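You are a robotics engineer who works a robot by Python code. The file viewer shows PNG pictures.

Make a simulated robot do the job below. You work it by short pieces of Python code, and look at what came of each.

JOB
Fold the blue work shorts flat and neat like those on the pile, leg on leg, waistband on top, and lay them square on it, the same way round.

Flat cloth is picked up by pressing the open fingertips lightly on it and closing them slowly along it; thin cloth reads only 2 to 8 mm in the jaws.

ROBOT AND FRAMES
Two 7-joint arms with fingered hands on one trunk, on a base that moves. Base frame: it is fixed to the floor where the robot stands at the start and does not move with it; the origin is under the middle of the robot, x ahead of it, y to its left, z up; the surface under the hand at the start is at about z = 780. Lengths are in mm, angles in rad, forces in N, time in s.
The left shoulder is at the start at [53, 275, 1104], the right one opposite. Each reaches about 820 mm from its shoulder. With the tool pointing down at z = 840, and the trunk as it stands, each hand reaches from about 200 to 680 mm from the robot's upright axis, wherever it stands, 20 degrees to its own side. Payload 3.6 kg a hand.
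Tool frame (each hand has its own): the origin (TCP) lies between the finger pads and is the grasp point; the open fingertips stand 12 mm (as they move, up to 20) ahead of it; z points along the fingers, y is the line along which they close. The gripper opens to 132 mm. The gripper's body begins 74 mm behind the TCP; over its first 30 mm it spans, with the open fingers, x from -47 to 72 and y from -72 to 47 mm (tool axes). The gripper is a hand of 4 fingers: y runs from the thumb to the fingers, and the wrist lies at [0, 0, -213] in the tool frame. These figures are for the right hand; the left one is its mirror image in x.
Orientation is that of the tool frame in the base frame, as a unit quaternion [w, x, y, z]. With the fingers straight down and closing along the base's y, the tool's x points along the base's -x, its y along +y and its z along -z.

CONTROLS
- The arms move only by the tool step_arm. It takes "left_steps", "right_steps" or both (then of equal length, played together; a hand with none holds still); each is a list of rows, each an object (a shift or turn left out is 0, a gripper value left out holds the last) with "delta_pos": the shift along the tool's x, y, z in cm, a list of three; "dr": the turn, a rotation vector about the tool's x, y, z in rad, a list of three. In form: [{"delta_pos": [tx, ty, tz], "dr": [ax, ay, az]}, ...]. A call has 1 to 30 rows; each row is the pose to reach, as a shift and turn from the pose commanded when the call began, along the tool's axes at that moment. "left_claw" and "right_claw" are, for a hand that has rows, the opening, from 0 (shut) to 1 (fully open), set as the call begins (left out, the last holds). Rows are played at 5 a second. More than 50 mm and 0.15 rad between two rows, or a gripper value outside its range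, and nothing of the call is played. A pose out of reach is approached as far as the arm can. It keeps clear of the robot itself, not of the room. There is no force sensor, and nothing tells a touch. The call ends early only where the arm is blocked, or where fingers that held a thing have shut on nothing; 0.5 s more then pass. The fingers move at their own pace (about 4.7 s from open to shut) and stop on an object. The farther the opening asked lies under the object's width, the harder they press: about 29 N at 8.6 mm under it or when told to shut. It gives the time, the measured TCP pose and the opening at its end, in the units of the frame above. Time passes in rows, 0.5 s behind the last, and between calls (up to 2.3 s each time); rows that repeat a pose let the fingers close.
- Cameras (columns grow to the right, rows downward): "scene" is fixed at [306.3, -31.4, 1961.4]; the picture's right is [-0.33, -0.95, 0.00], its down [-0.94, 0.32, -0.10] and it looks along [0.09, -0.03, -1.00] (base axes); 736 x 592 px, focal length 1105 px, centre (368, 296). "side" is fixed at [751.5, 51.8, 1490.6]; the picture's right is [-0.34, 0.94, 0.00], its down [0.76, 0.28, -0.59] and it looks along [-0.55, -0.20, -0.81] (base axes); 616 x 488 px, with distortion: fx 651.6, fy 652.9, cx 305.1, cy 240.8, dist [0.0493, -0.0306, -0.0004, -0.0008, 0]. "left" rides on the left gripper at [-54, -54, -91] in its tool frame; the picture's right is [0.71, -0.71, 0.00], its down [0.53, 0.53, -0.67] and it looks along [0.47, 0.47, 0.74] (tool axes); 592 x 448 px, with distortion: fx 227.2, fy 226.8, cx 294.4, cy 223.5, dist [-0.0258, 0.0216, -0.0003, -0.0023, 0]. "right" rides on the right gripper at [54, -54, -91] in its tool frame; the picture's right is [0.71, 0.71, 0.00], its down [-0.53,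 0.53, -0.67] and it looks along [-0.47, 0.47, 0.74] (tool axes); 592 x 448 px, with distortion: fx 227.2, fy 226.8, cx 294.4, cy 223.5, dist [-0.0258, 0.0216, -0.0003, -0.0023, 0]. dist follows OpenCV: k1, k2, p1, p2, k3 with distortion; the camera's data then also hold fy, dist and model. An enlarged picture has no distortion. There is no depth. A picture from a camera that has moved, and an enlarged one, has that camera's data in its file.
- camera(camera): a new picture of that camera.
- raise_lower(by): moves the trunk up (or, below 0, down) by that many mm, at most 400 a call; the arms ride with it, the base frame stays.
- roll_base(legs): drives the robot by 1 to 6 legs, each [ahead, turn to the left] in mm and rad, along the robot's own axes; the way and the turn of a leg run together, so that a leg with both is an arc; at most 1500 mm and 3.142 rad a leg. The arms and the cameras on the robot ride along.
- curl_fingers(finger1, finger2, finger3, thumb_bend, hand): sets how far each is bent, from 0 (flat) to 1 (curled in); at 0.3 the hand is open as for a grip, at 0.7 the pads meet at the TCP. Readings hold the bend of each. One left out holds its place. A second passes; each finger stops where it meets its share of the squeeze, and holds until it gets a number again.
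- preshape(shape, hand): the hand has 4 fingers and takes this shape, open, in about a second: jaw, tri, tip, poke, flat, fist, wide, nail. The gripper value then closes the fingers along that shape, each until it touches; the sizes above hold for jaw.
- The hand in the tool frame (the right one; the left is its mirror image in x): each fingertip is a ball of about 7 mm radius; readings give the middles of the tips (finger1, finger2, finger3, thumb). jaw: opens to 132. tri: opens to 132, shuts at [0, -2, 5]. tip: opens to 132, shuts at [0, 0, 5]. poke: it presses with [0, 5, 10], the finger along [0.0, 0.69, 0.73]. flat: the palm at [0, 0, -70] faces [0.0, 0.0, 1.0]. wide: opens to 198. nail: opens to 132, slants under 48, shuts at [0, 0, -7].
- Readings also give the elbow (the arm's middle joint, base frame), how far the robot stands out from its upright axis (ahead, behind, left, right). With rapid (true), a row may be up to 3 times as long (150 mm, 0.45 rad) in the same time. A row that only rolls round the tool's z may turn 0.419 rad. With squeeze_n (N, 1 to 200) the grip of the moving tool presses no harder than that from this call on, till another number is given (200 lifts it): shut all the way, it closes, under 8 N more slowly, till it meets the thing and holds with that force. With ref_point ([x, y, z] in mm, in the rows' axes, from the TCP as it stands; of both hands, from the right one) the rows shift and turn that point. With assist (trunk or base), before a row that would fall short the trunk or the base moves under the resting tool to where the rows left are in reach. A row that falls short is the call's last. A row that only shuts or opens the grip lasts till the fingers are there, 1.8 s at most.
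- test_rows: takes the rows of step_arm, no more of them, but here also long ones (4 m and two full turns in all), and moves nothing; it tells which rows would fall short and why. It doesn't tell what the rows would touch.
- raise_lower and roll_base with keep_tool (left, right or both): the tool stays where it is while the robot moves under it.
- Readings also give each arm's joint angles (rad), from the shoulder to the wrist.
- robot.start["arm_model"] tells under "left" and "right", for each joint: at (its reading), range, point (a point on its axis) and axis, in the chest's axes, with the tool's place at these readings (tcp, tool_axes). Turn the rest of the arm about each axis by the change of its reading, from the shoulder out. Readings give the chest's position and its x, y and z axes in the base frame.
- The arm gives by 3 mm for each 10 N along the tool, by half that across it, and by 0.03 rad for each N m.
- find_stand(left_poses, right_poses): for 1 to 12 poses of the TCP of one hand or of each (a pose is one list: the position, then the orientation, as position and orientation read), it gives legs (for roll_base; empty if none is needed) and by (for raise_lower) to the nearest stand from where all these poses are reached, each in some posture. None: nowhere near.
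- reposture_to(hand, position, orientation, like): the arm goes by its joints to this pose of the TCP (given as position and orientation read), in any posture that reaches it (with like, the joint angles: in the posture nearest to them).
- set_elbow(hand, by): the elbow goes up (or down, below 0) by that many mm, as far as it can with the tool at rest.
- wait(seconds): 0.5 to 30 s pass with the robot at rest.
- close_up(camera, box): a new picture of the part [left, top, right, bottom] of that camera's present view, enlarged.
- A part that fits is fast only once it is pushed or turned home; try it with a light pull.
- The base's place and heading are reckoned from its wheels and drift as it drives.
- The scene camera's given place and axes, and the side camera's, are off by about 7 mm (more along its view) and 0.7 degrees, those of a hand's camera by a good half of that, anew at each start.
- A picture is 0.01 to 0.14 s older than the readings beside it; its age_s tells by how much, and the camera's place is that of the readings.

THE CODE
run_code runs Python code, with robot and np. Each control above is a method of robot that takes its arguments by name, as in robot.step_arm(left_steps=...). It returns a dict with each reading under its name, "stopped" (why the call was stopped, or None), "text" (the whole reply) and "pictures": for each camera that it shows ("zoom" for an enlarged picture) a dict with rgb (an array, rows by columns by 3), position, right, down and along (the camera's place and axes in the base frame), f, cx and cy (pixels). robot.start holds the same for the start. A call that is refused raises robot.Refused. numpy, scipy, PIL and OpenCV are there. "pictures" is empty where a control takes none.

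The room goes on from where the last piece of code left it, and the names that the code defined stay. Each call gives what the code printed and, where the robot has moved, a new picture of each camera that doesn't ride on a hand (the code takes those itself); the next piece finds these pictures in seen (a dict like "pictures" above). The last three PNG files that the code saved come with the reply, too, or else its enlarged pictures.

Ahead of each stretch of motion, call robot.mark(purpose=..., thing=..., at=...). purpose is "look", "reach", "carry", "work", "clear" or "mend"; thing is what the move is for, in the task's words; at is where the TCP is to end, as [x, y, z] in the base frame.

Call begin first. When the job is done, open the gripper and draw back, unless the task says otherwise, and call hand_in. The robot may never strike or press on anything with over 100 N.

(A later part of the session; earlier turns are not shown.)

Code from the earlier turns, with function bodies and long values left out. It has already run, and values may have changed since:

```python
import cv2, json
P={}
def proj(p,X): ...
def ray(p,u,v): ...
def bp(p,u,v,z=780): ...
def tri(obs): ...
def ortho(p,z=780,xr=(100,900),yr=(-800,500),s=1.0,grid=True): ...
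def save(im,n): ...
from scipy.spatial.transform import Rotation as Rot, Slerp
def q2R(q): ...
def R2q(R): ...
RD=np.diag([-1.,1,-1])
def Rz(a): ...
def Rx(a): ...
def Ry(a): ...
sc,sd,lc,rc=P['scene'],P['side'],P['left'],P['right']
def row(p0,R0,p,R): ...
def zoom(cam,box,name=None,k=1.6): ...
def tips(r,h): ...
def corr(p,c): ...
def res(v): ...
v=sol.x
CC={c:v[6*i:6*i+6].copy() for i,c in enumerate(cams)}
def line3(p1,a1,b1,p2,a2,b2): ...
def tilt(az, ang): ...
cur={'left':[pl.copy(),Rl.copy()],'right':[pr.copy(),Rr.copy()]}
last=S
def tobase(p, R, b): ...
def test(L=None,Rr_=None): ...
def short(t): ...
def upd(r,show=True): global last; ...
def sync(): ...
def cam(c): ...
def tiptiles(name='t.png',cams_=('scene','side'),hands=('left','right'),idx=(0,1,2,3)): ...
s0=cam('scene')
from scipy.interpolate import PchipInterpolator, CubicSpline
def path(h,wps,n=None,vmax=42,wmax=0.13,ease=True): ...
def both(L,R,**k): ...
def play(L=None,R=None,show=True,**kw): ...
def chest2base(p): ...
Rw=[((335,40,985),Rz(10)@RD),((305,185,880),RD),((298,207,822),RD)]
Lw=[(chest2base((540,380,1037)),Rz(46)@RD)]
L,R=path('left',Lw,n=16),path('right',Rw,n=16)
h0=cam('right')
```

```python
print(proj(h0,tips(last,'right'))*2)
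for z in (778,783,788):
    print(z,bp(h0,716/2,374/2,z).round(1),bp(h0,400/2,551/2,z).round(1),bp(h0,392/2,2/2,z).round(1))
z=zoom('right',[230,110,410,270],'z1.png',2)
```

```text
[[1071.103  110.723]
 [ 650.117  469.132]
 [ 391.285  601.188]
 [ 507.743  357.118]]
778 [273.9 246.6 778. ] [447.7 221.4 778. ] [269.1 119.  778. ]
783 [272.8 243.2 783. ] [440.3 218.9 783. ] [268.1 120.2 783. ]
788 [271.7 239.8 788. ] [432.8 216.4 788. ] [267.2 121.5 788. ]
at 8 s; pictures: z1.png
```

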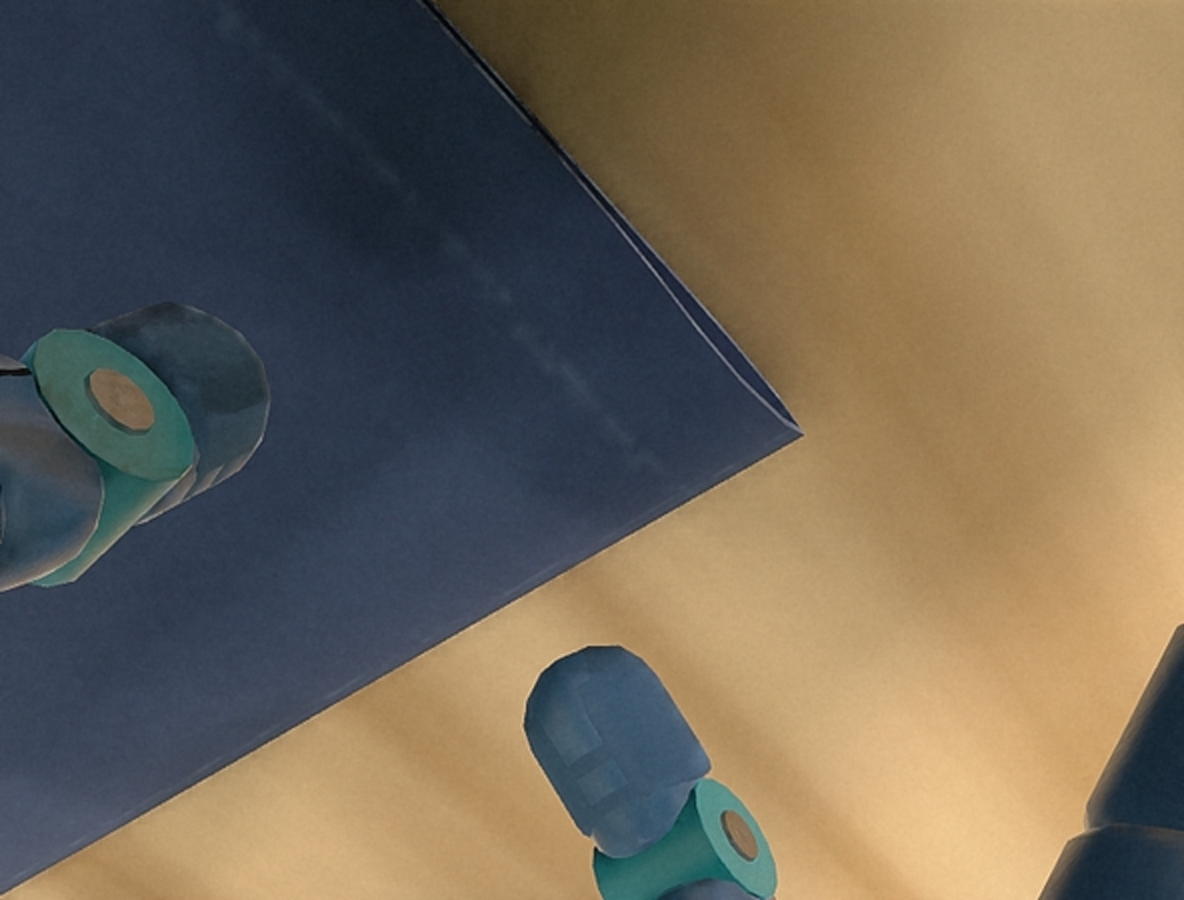

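```python
robot.mark(purpose='reach',thing='left hem corner of the blue work shorts',at=[295,207,792])
r=play(R=path('right',[((295,207,796),RD)],n=4),show=False);print(r['right_fingertips'],r['right_position'],r['chest position'])
r=play(R=path('right',[((295,207,793),RD)],n=1),show=False);print(r['right_fingertips'],r['right_position'],r['chest position'])
z=zoom('right',[200,110,410,290],'z1.png',2)
```

```text
right err [-0.8 -0.3  1.9] rot [ 0.     0.004 -0.002] gap 39.1
[[96.7, 0.5, -9.8], [-0.6, 26.2, 5.4], [-96.7, 0.1, -9.8], [-0.2, -27.5, 4.9]] [294.2, 206.7, 797.9] [-5.7, -14.9, 1081.3]
right err [-0.5  0.   1.6] rot [ 0.     0.004 -0.002] gap 39.1
[[96.7, 0.5, -9.8], [-0.6, 26.2, 5.4], [-96.7, 0.1, -9.8], [-0.2, -27.5, 4.9]] [294.5, 207.0, 794.6] [-5.7, -15.0, 1081.3]
at 10 s; pictures: scene, side, z1.png
```

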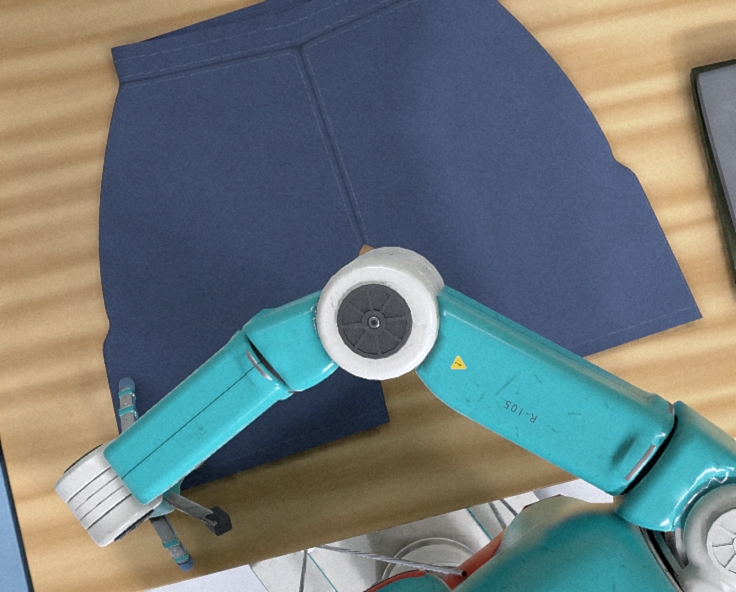

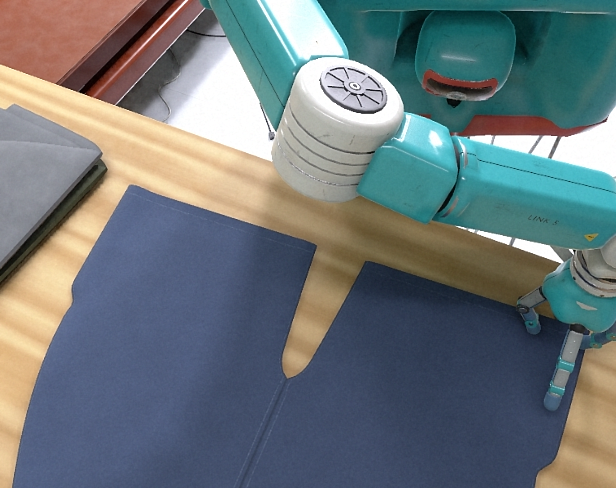

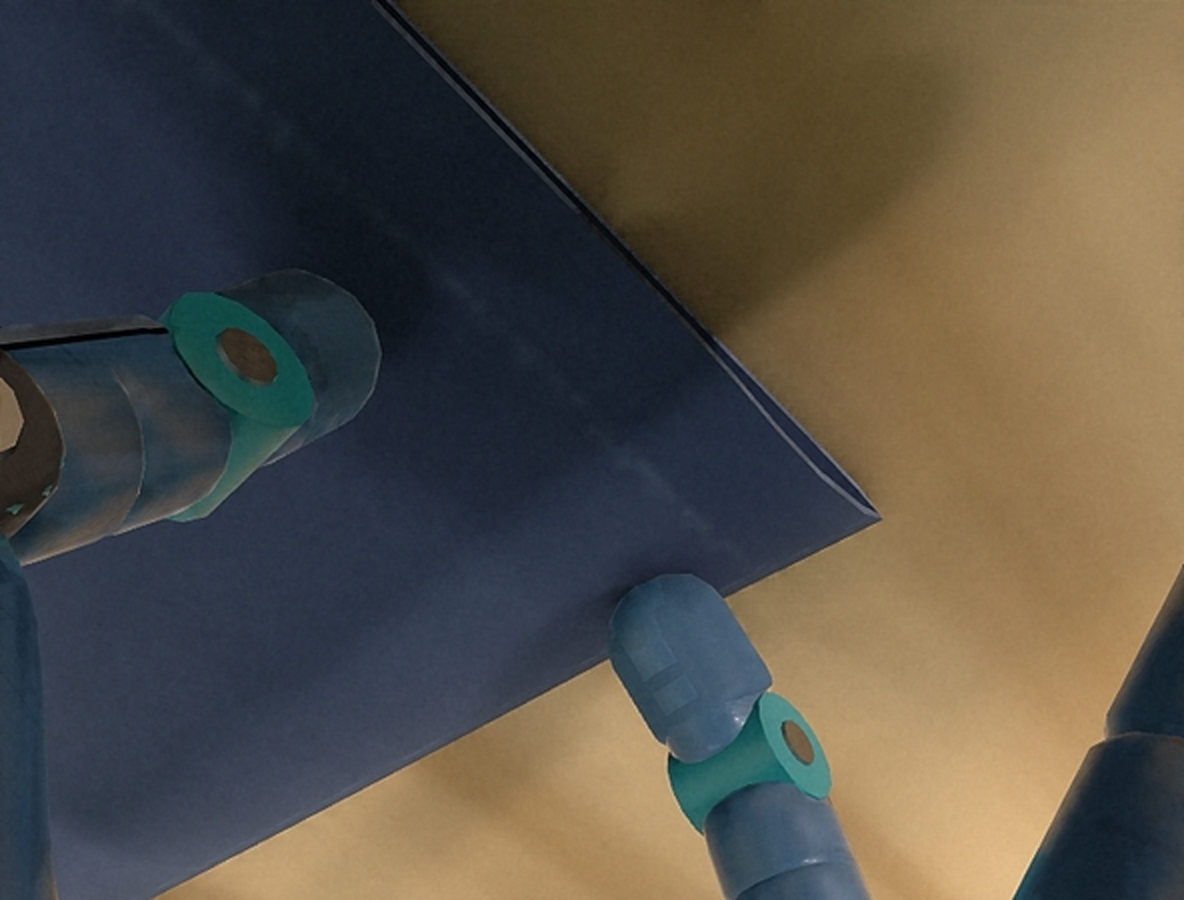

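```python
print(tri([(h0,716/2,374/2),(z,881/2,519/2)]))
for zz in (778,781,784): print(bp(z,881/2,519/2,zz).round(1))
r=play(R=path('right',[((295,207,790),RD)],n=1),show=False);print(r['right_fingertips'],r['right_position'],r['chest position'])
z2=zoom('right',[200,110,410,290],'z1.png',2)
```

```text
(array([275.284, 251.192, 771.383]), [np.float64(0.0581292076353147), np.float64(0.058129207635263275)])
[273.3 245.5 778. ]
[272.4 243.  781. ]
[271.5 240.4 784. ]
right err [ 0.1 -0.6  2.2] rot [ 0.     0.004 -0.004] gap 39.1
[[96.7, 0.5, -9.8], [-0.6, 26.2, 5.4], [-96.7, 0.1, -9.8], [-0.2, -27.5, 4.9]] [295.1, 206.4, 792.2] [-5.7, -15.0, 1081.3]
at 10 s; pictures: scene, side, z1.png
```

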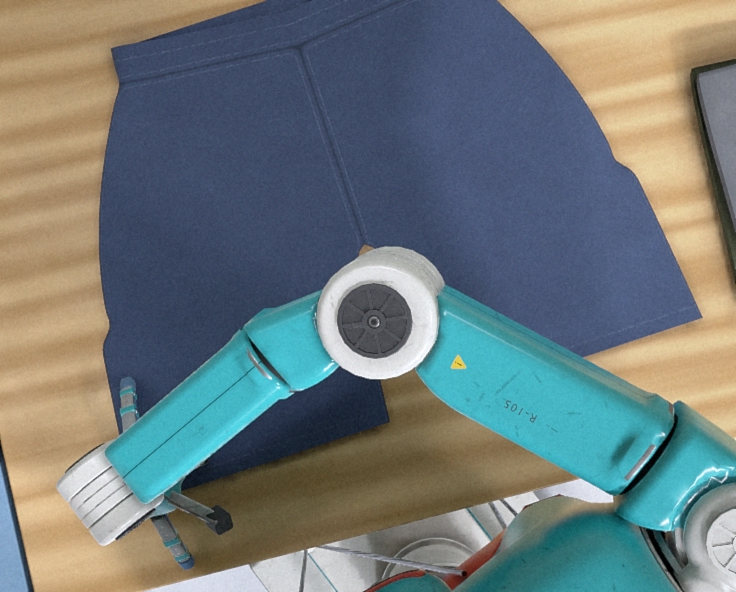

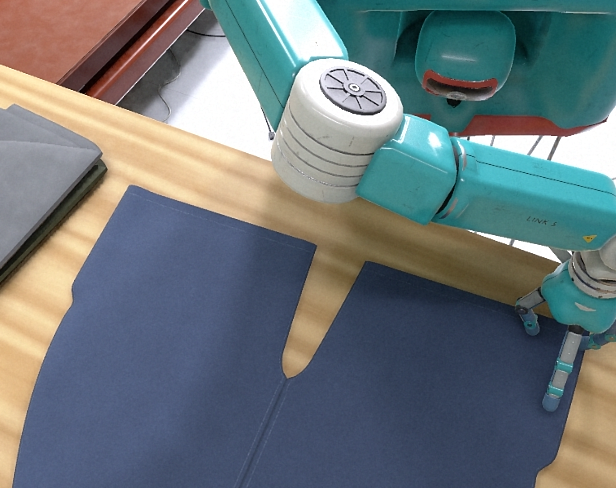

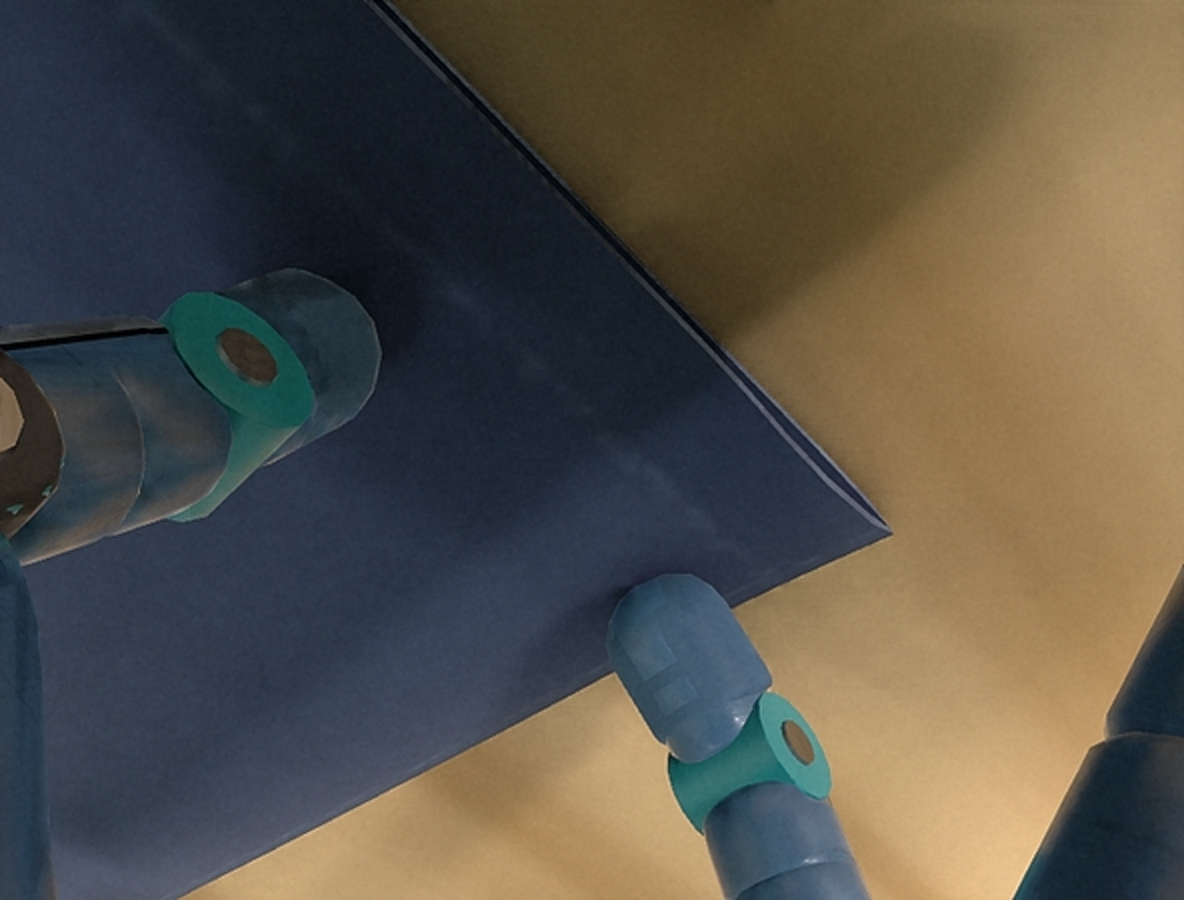

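```python
r=play(R=path('right',[((295,207,787.5),RD)],n=1),show=False);print(r['right_fingertips'],r['right_position'],r['chest position'])
z3=zoom('right',[200,110,410,290],'z1.png',2)
```

```text
right err [-0.3  0.   2.9] rot [ 0.     0.004 -0.004] gap 39.1
[[96.7, 0.5, -9.8], [-0.6, 26.2, 5.4], [-96.7, 0.1, -9.8], [-0.2, -27.5, 4.9]] [294.7, 207.0, 790.4] [-5.9, -15.1, 1081.3]
at 10 s; pictures: scene, side, z1.png
```

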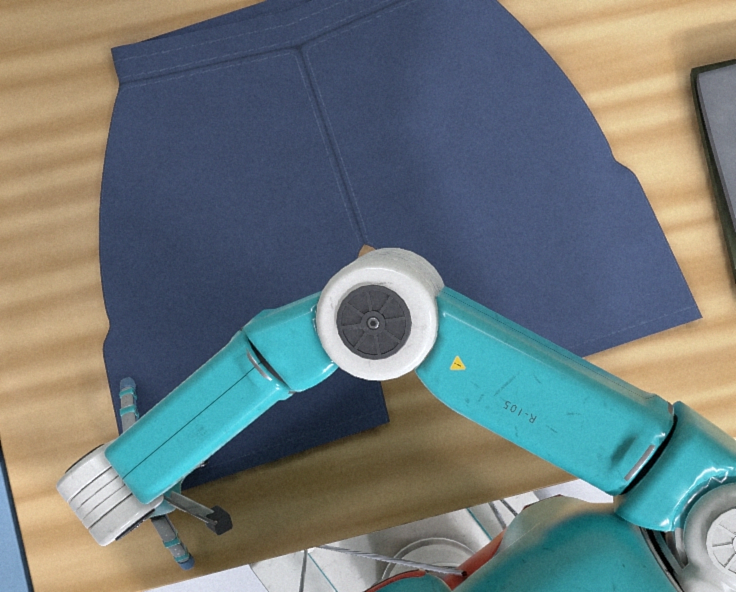

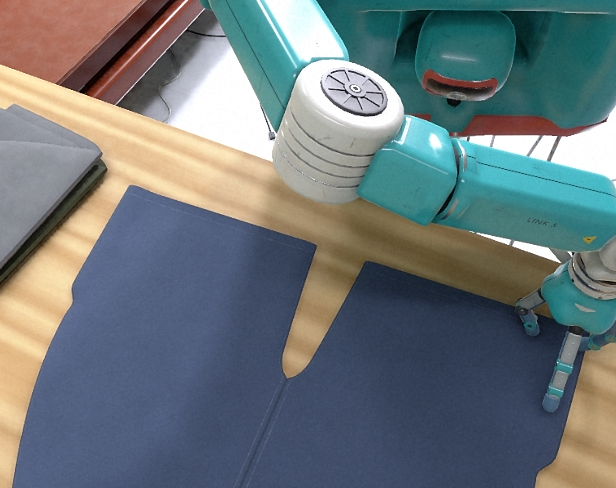

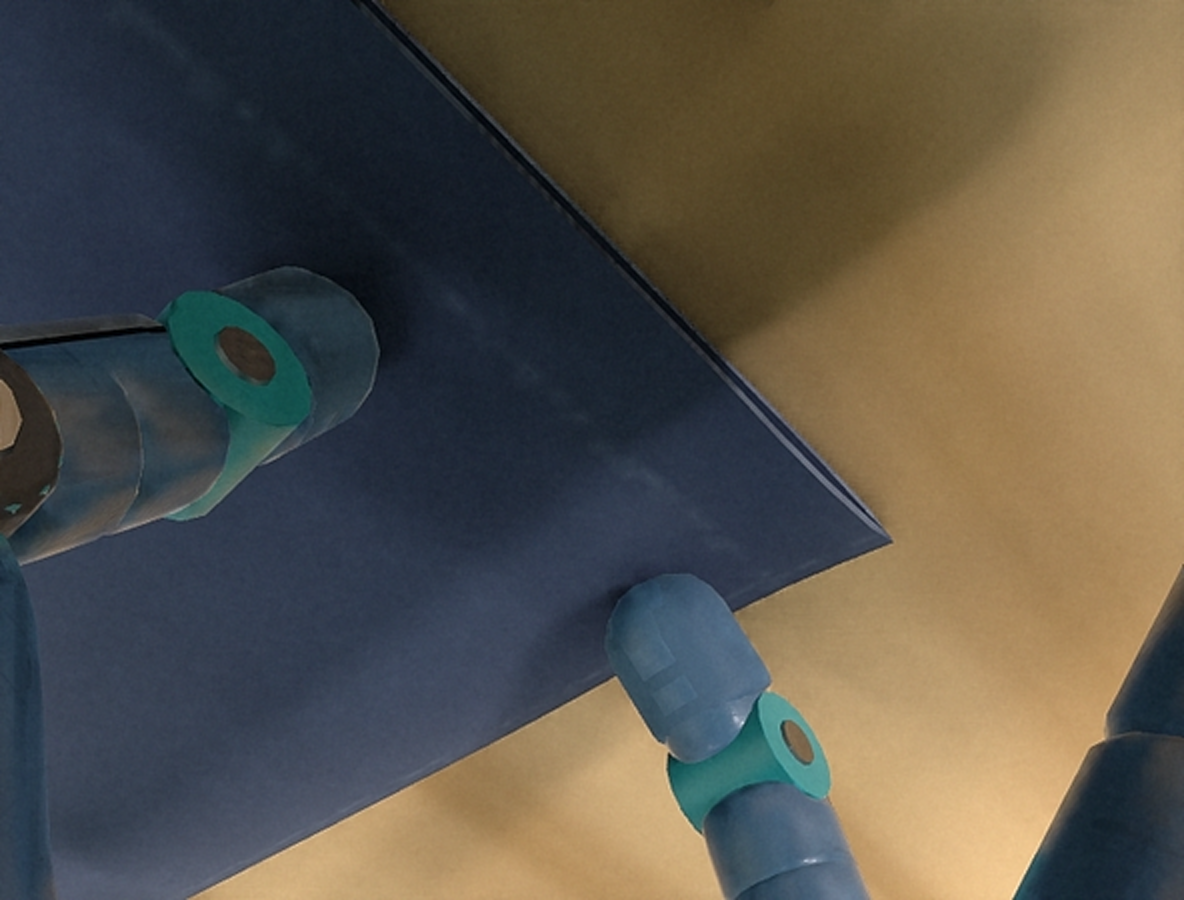

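```python
robot.mark(purpose='work',thing='pinch the left hem corner of the blue work shorts',at=[295,190,790])
R=[((295,207-17*min(1,(i+1)/6.5),787),RD) for i in range(8)]
r=play(R=R,right_claw=0)
z3=zoom('right',[200,110,410,290],'z1.png',2)
```

```text
t 12.5 stopped None base [-17.1, -17.6, 0.325] chest [-5.7, -14.9, 1080.2]
  left [372.9, 515.7, 1037.4] [0.0, -0.388, 0.922, 0.002] gap 39.9 tips [[-95.0, 0.1, -7.6], [0.5, 26.7, 4.6], [94.9, -1.1, -7.9], [0.0, -27.0, 4.9]] bend [0.06, 0.58, 0.06, 0.58] 
    q [1.693, 1.182, -1.29, 1.251, -1.358, 1.777, -0.642] elb [90.0, 523.0, 1187.1]
  right [295.0, 189.2, 789.5] [-0.002, 0.002, 1.0, 0.0] gap 8.4 tips [[88.2, 0.1, -2.8], [-0.6, 6.1, 1.9], [-87.3, -0.2, -3.1], [0.2, -7.6, 4.4]] bend [0.14, 0.71, 0.14, 0.68] 
    q [1.71, 0.099, -1.6, 1.412, 1.644, -1.237, 0.387] elb [371.2, -75.1, 1095.9]
right err [ 0.  -0.8  2.5] rot [ 0.     0.004 -0.004] gap 8.4
at 13 s; pictures: scene, side, z1.png
```

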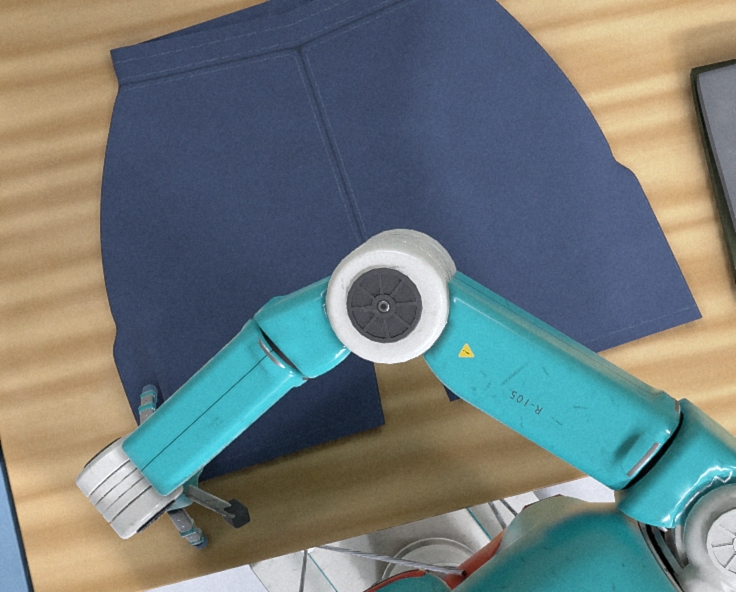

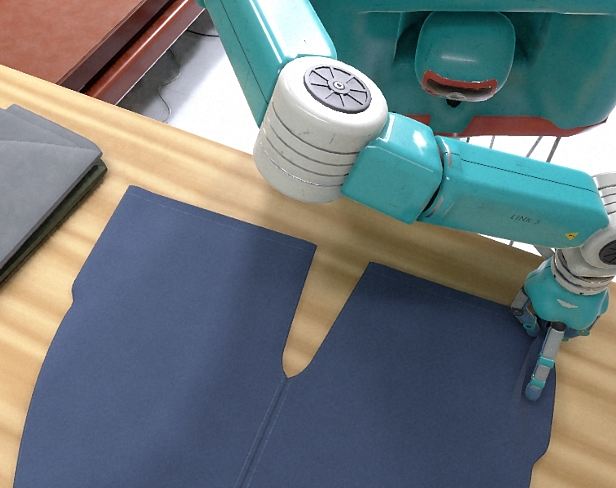

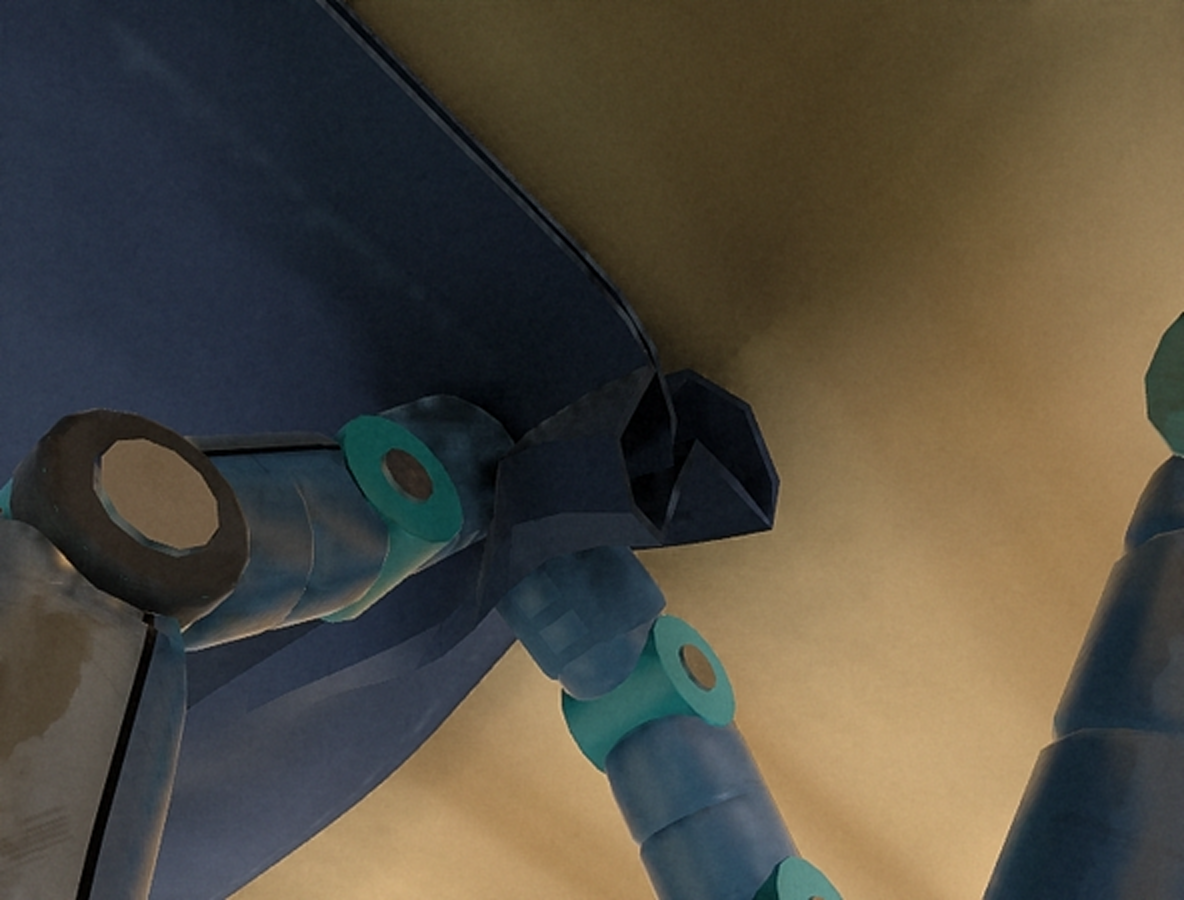

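```python
r=robot.camera(camera='right');print(r.get('right_finger_gap'),r.get('right_fingertips'))
W0=np.array([730,80,790.])
for hd,bx,by in ((-28,-14,13),(-32,-13,15)):
  for Hm,Rm in [((340,45,900),tilt(90,35)@RD),((345,30,900),tilt(90,40)@RD),((350,60,900),tilt(90,45)@RD)]:
    b=(bx,by,hd)
    print(hd,Hm,short(test([(cur['left'][0],cur['left'][1]),tobase(W0+[-60,0,120],RD,b),tobase(W0,RD,b),tobase(W0+[0,-20,0],RD,b),tobase(W0+[0,-60,100],tilt(0,10)@RD,b)],[((330,120,880),tilt(90,20)@RD)]+[tobase(Hm,Rm,b)]*4)))
```

```text
None None
-28 (340, 45, 900) every row is in reach
-28 (345, 30, 900) every row is in reach
-28 (350, 60, 900) every row is in reach
-32 (340, 45, 900) every row is in reach
-32 (345, 30, 900) every row is in reach
-32 (350, 60, 900) every row is in reach
at 13 s; pictures: scene, side
```

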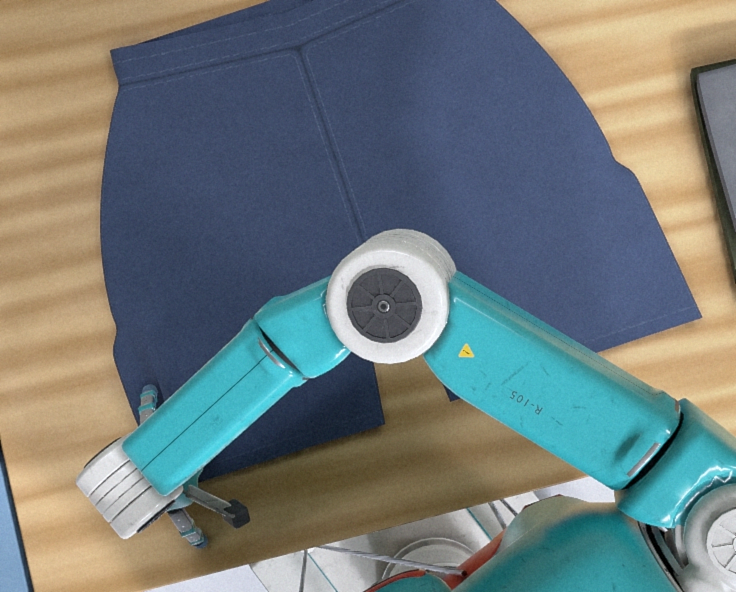

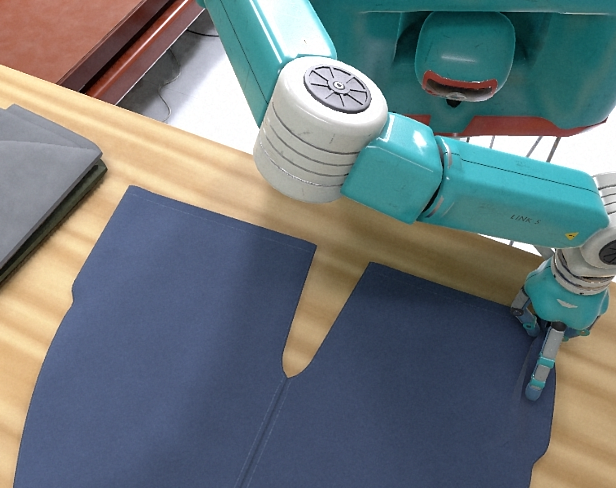

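```python
robot.mark(purpose='work',thing='fold the left leg of the blue work shorts over',at=[340,62,895])
R=path('right',[((296,186,815),RD),((312,140,868),tilt(90,20)@RD),((340,62,895),tilt(90,45)@RD)],vmax=22,wmax=0.09)
print(len(R))
r=play(R=R)
z3=zoom('right',[150,80,450,330],'z1.png',2)
```

```text
11
t 15.6 stopped None base [-17.1, -17.6, 0.325] chest [-5.7, -14.8, 1080.7]
  left [372.9, 515.8, 1037.1] [0.0, -0.388, 0.922, 0.002] gap 39.9 tips [[-95.0, 0.1, -7.6], [0.5, 26.7, 4.6], [94.9, -1.1, -7.9], [0.0, -27.0, 4.9]] bend [0.06, 0.58, 0.06, 0.58] 
    q [1.691, 1.182, -1.292, 1.251, -1.358, 1.777, -0.642] elb [90.0, 523.0, 1187.1]
  right [339.6, 61.0, 897.3] [0.002, 0.001, 0.924, 0.383] gap 7.6 tips [[75.2, -0.7, 4.3], [0.3, 5.6, 2.9], [-75.4, 0.6, 3.8], [-0.4, -5.6, 3.7]] bend [0.28, 0.71, 0.28, 0.68] 
    q [1.44, 1.03, -1.442, 2.361, 1.007, -0.677, 0.644] elb [418.0, -362.1, 1108.9]
right err [-0.4 -1.   2.3] rot [ 0.    -0.003 -0.003] gap 7.6
at 16 s; pictures: scene, side, z1.png
```

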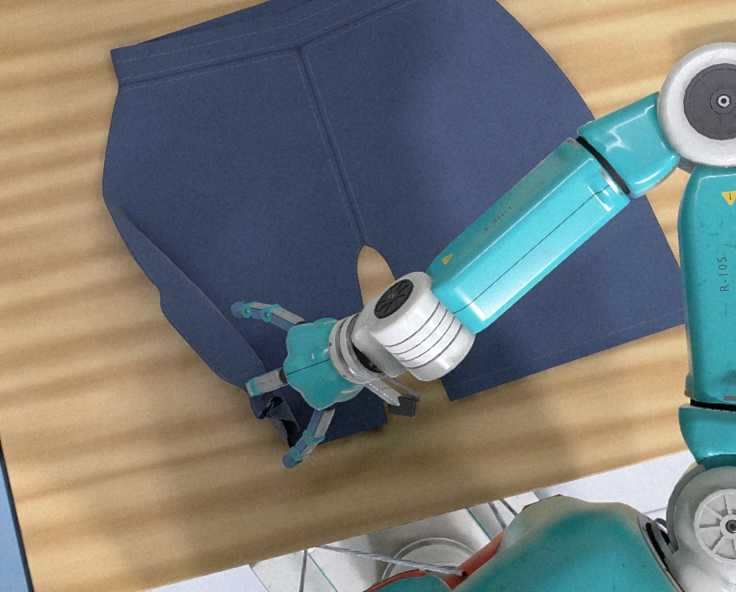

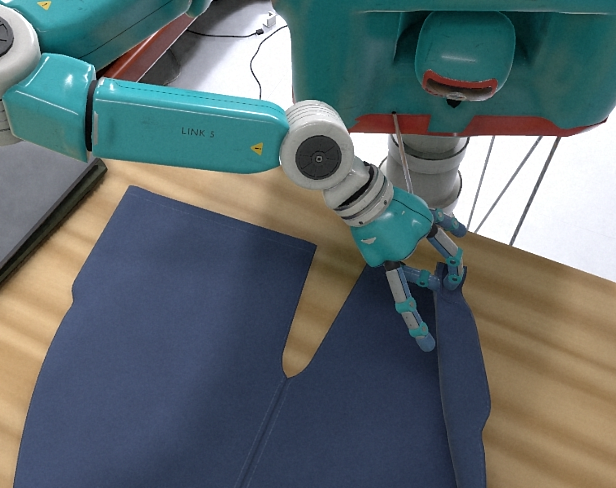

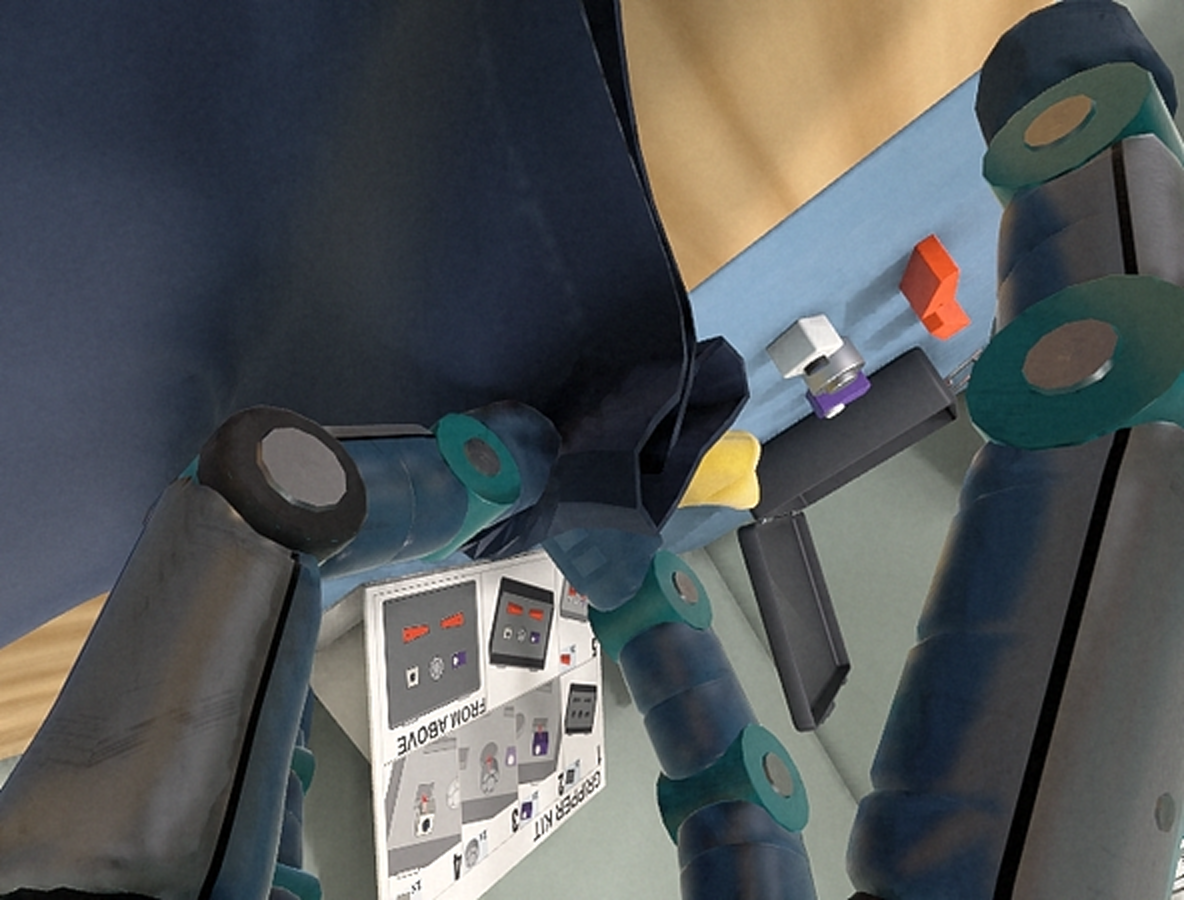

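```python
print('sign',bp(lc,40,140,780).round(),bp(rc,330,326,780).round())
print(cur['left'][0])
robot.mark(purpose='reach',thing='left waistband corner of the blue work shorts',at=[730,80,790])
r=upd(robot.roll_base(legs=[[0,-0.85]],keep_tool='right'))
print(r['text'][-300:])
```

```text
sign [715. 403. 780.] [725. 404. 780.]
[ 372.228  515.714 1037.   ]
t 24.2 stopped None base [7.2, 29.6, -0.566] chest [16.0, 17.0, 1081.0]
  left [640.9, 15.5, 1036.7] [0.0, 0.047, 0.999, 0.0] gap 39.9 tips [[-95.0, 0.1, -7.6], [0.5, 26.7, 4.6], [94.9, -1.1, -7.9], [0.0, -27.0, 4.9]] bend [0.06, 0.58, 0.06, 0.58] 
    q [1.724, 1.117, -1.307, 1.299, -1.33, 1.756, -0.527] elb [496.2, 259.9, 1192.1]
  right [339.7, 49.0, 897.1] [0.008, 0.022, 0.923, 0.383] gap 7.6 tips [[75.2, -0.7, 4.3], [0.3, 5.6, 2.9], [-75.4, 0.6, 3.8], [-0.4, -5.6, 3.7]] bend [0.28, 0.71, 0.28, 0.68] 
    q [1.583, 0.206, -1.36, 1.63, 1.855, -0.773, -0.525] elb [191.9, -352.9, 1074.1]
525]
right_elbow: [191.9, -352.9, 1074.1]
trunk travel left (down, up): [-358.0, 317.0]
robot x, y, heading: [7.2, 29.6, -0.566]
stands out: [640.0, 260.0, 530.0, 350.0]
chest position: [16.0, 17.0, 1081.0]
chest axes: [[0.8436, -0.5337, -0.059], [0.5346, 0.8451, -0.0001], [0.0499, -0.0315, 0.9983]]
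at 24 s; pictures: scene, side
```

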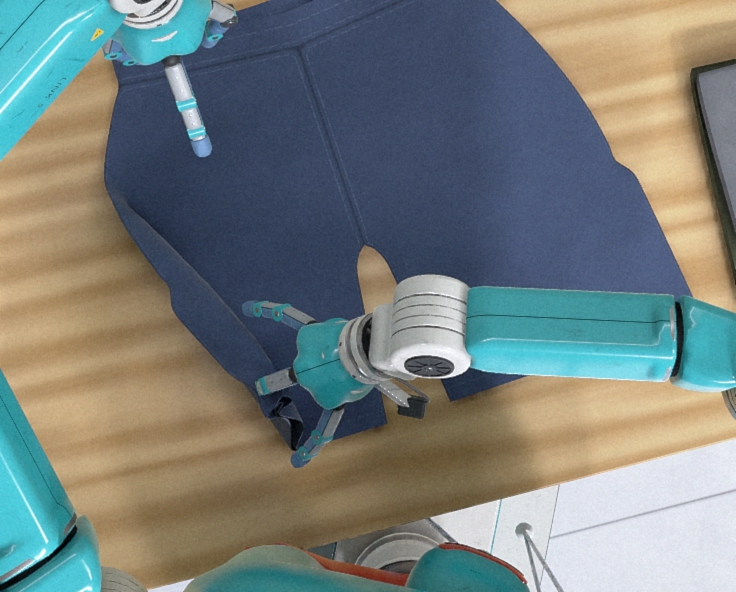

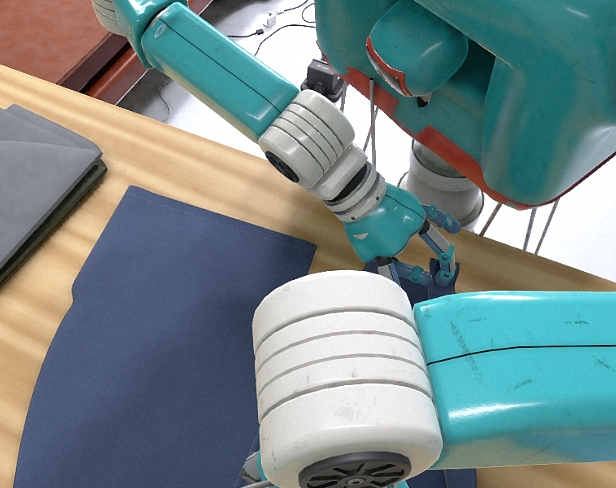

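```python
sync()
m=tiptiles()
h1=cam('left'); save(cv2.resize(h1['rgb'],None,fx=2,fy=2,interpolation=cv2.INTER_CUBIC),'l.png')
z=zoom('side',[400,130,616,300],'z1.png',2)
```

```text
at 26 s; pictures: t.png, l.png, z1.png
```

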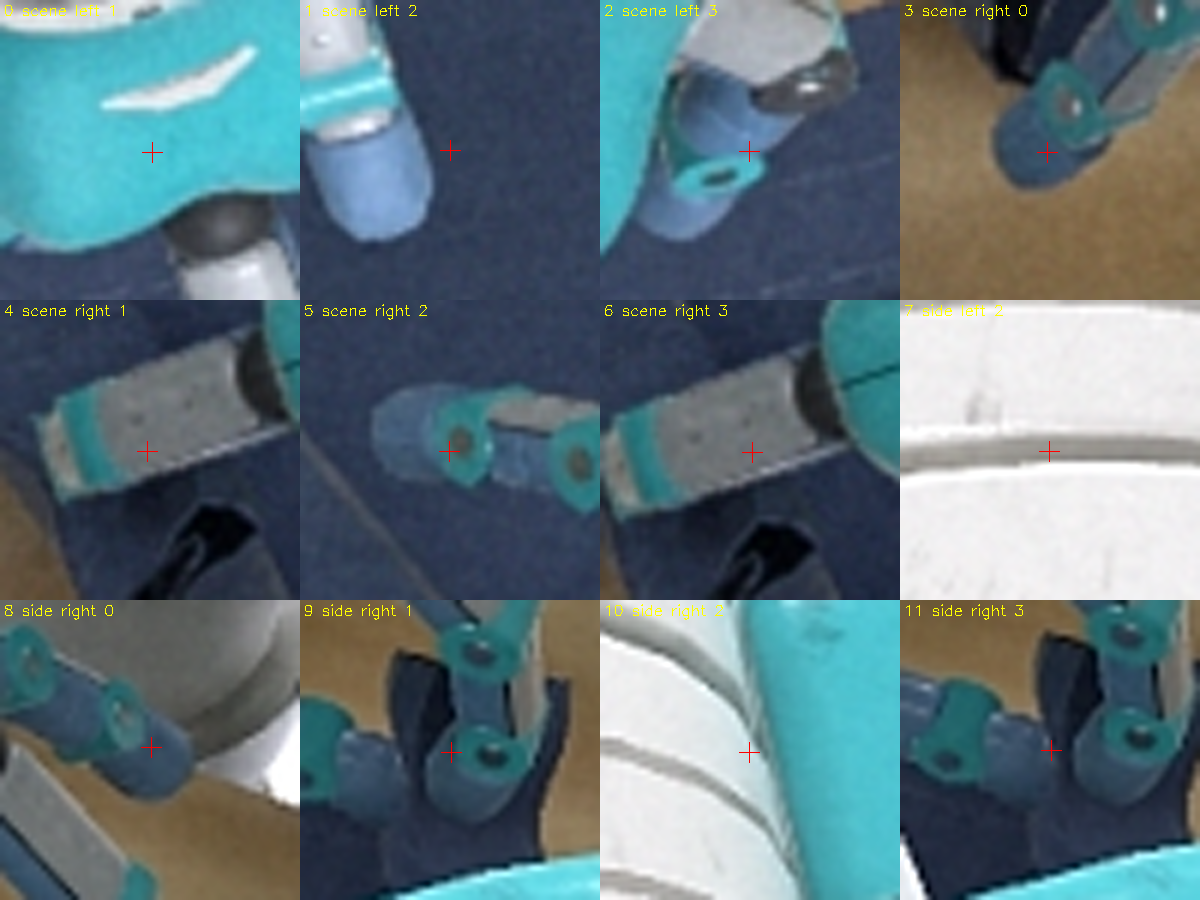

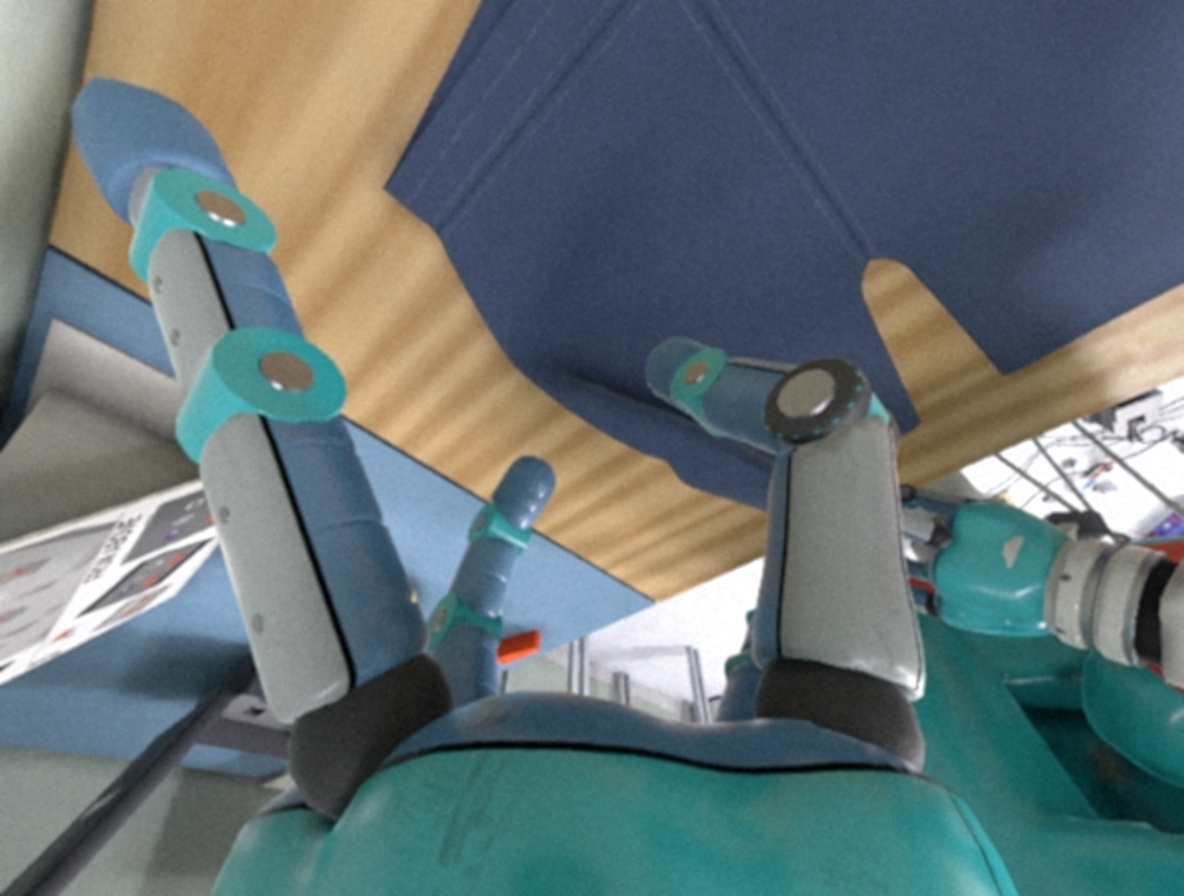

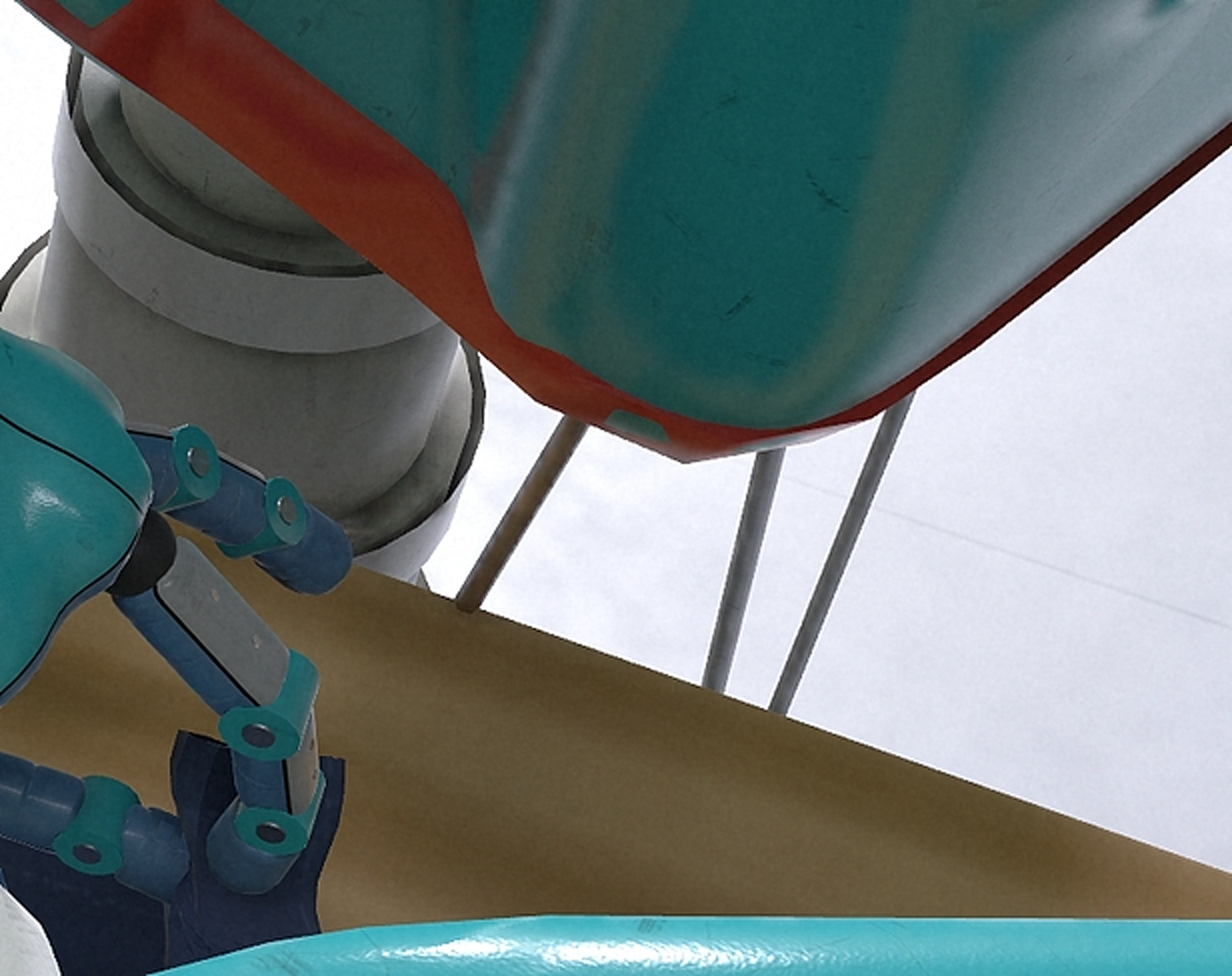

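```python
def handcorr(p,h):
    # hand camera with the mount error found at the start (kept in camera axes)
    p0=P[h]; c=CC[h].copy(); c[:3]-=v[24:27] if h=='left' else v[27:30]
    A0=np.array([p0['right'],p0['down'],p0['along']]).T; A=np.array([p['right'],p['down'],p['along']]).T
    M=A@A0.T
    return corr(p,np.r_[M@c[:3],M@c[3:]])
print(proj(h1,tips(last,'left'))*2, proj(handcorr(h1,'left'),tips(last,'left'))*2)
s1=cam('scene')
for n,uv in [('wL',(386,188)),('seamL',(438,234)),('crotch',(872,259)),('ihR',(1005,375)),('ihL',(918,427)),('tablecorner',(655,601))]:
    print(n,bp(h1,uv[0]/2,uv[1]/2,782).round(1),bp(handcorr(h1,'left'),uv[0]/2,uv[1]/2,783).round(1))
print('world crotch',bp(s1,365.5,244.5,782),'ihR',bp(s1,450,401,782),'seamL',bp(s1,119.5,85,782), 'tablecorner',bp(handcorr(lc,'left'),583/2,547/2,781))
print('far table edge',bp(h1,95/2,2/2,781),bp(h1,50/2,245/2,781))
```

```text
[[113.616 104.38 ]
 [522.118 469.613]
 [781.649 591.399]
 [664.459 354.788]] [[135.296 125.622]
 [526.937 476.234]
 [783.562 596.791]
 [668.864 364.375]]
wL [745.8 101.2 782. ] [748.7  99.6 783. ]
seamL [705.  105.7 782. ] [708.  104.1 783. ]
crotch [447.  -86.3 782. ] [451.6 -87.5 783. ]
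ihR [ 255.4 -111.9  782. ] [ 261.8 -113.   783. ]
ihL [254.3 -34.  782. ] [260.6 -35.6 783. ]
tablecorner [218.5 369.  782. ] [225.  364.1 783. ]
world crotch [456.496 -79.12  782.   ] ihR [ 268.562 -107.887  782.   ] seamL [711.262 115.286 782.   ] tablecorner [209.647 374.795 781.   ]
far table edge [894.681 117.674 781.   ] [912.884 292.412 781.   ]
at 26 s; pictures: none, as the robot has not moved
```

```python
RW=Rz(-5)@RD
L=path('left',[((715,62,880),RW),((728,68,825),RW),((728,68,800),RW)],vmax=32)
print(len(L),short(test(L+[((728,68,788),RW)])))
r=play(L=L)
z=zoom('left',[182,110,392,290],'z1.png',2)
```

```text
9 every row is in reach
t 29.0 stopped None base [7.2, 29.5, -0.566] chest [15.9, 17.0, 1081.0]
  left [727.4, 68.5, 802.3] [0.0, 0.042, 0.999, 0.0] gap 40.3 tips [[-95.0, 0.1, -7.6], [0.5, 26.7, 4.6], [94.9, -1.1, -7.9], [0.0, -27.0, 4.9]] bend [0.06, 0.58, 0.06, 0.58] 
    q [1.319, 0.981, -1.372, 0.963, -1.475, 1.358, -0.853] elb [509.9, 252.0, 1075.0]
  right [339.3, 49.2, 897.3] [0.008, 0.023, 0.923, 0.383] gap 7.6 tips [[75.2, -0.7, 4.3], [0.3, 5.6, 2.9], [-75.4, 0.6, 3.8], [-0.4, -5.6, 3.7]] bend [0.28, 0.71, 0.28, 0.68] 
    q [1.583, 0.206, -1.36, 1.632, 1.855, -0.773, -0.52] elb [191.9, -352.9, 1074.1]
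left err [-0.6  0.5  2.3] rot [0.    0.    0.003] gap 40.3
at 29 s; pictures: scene, side, z1.png
```

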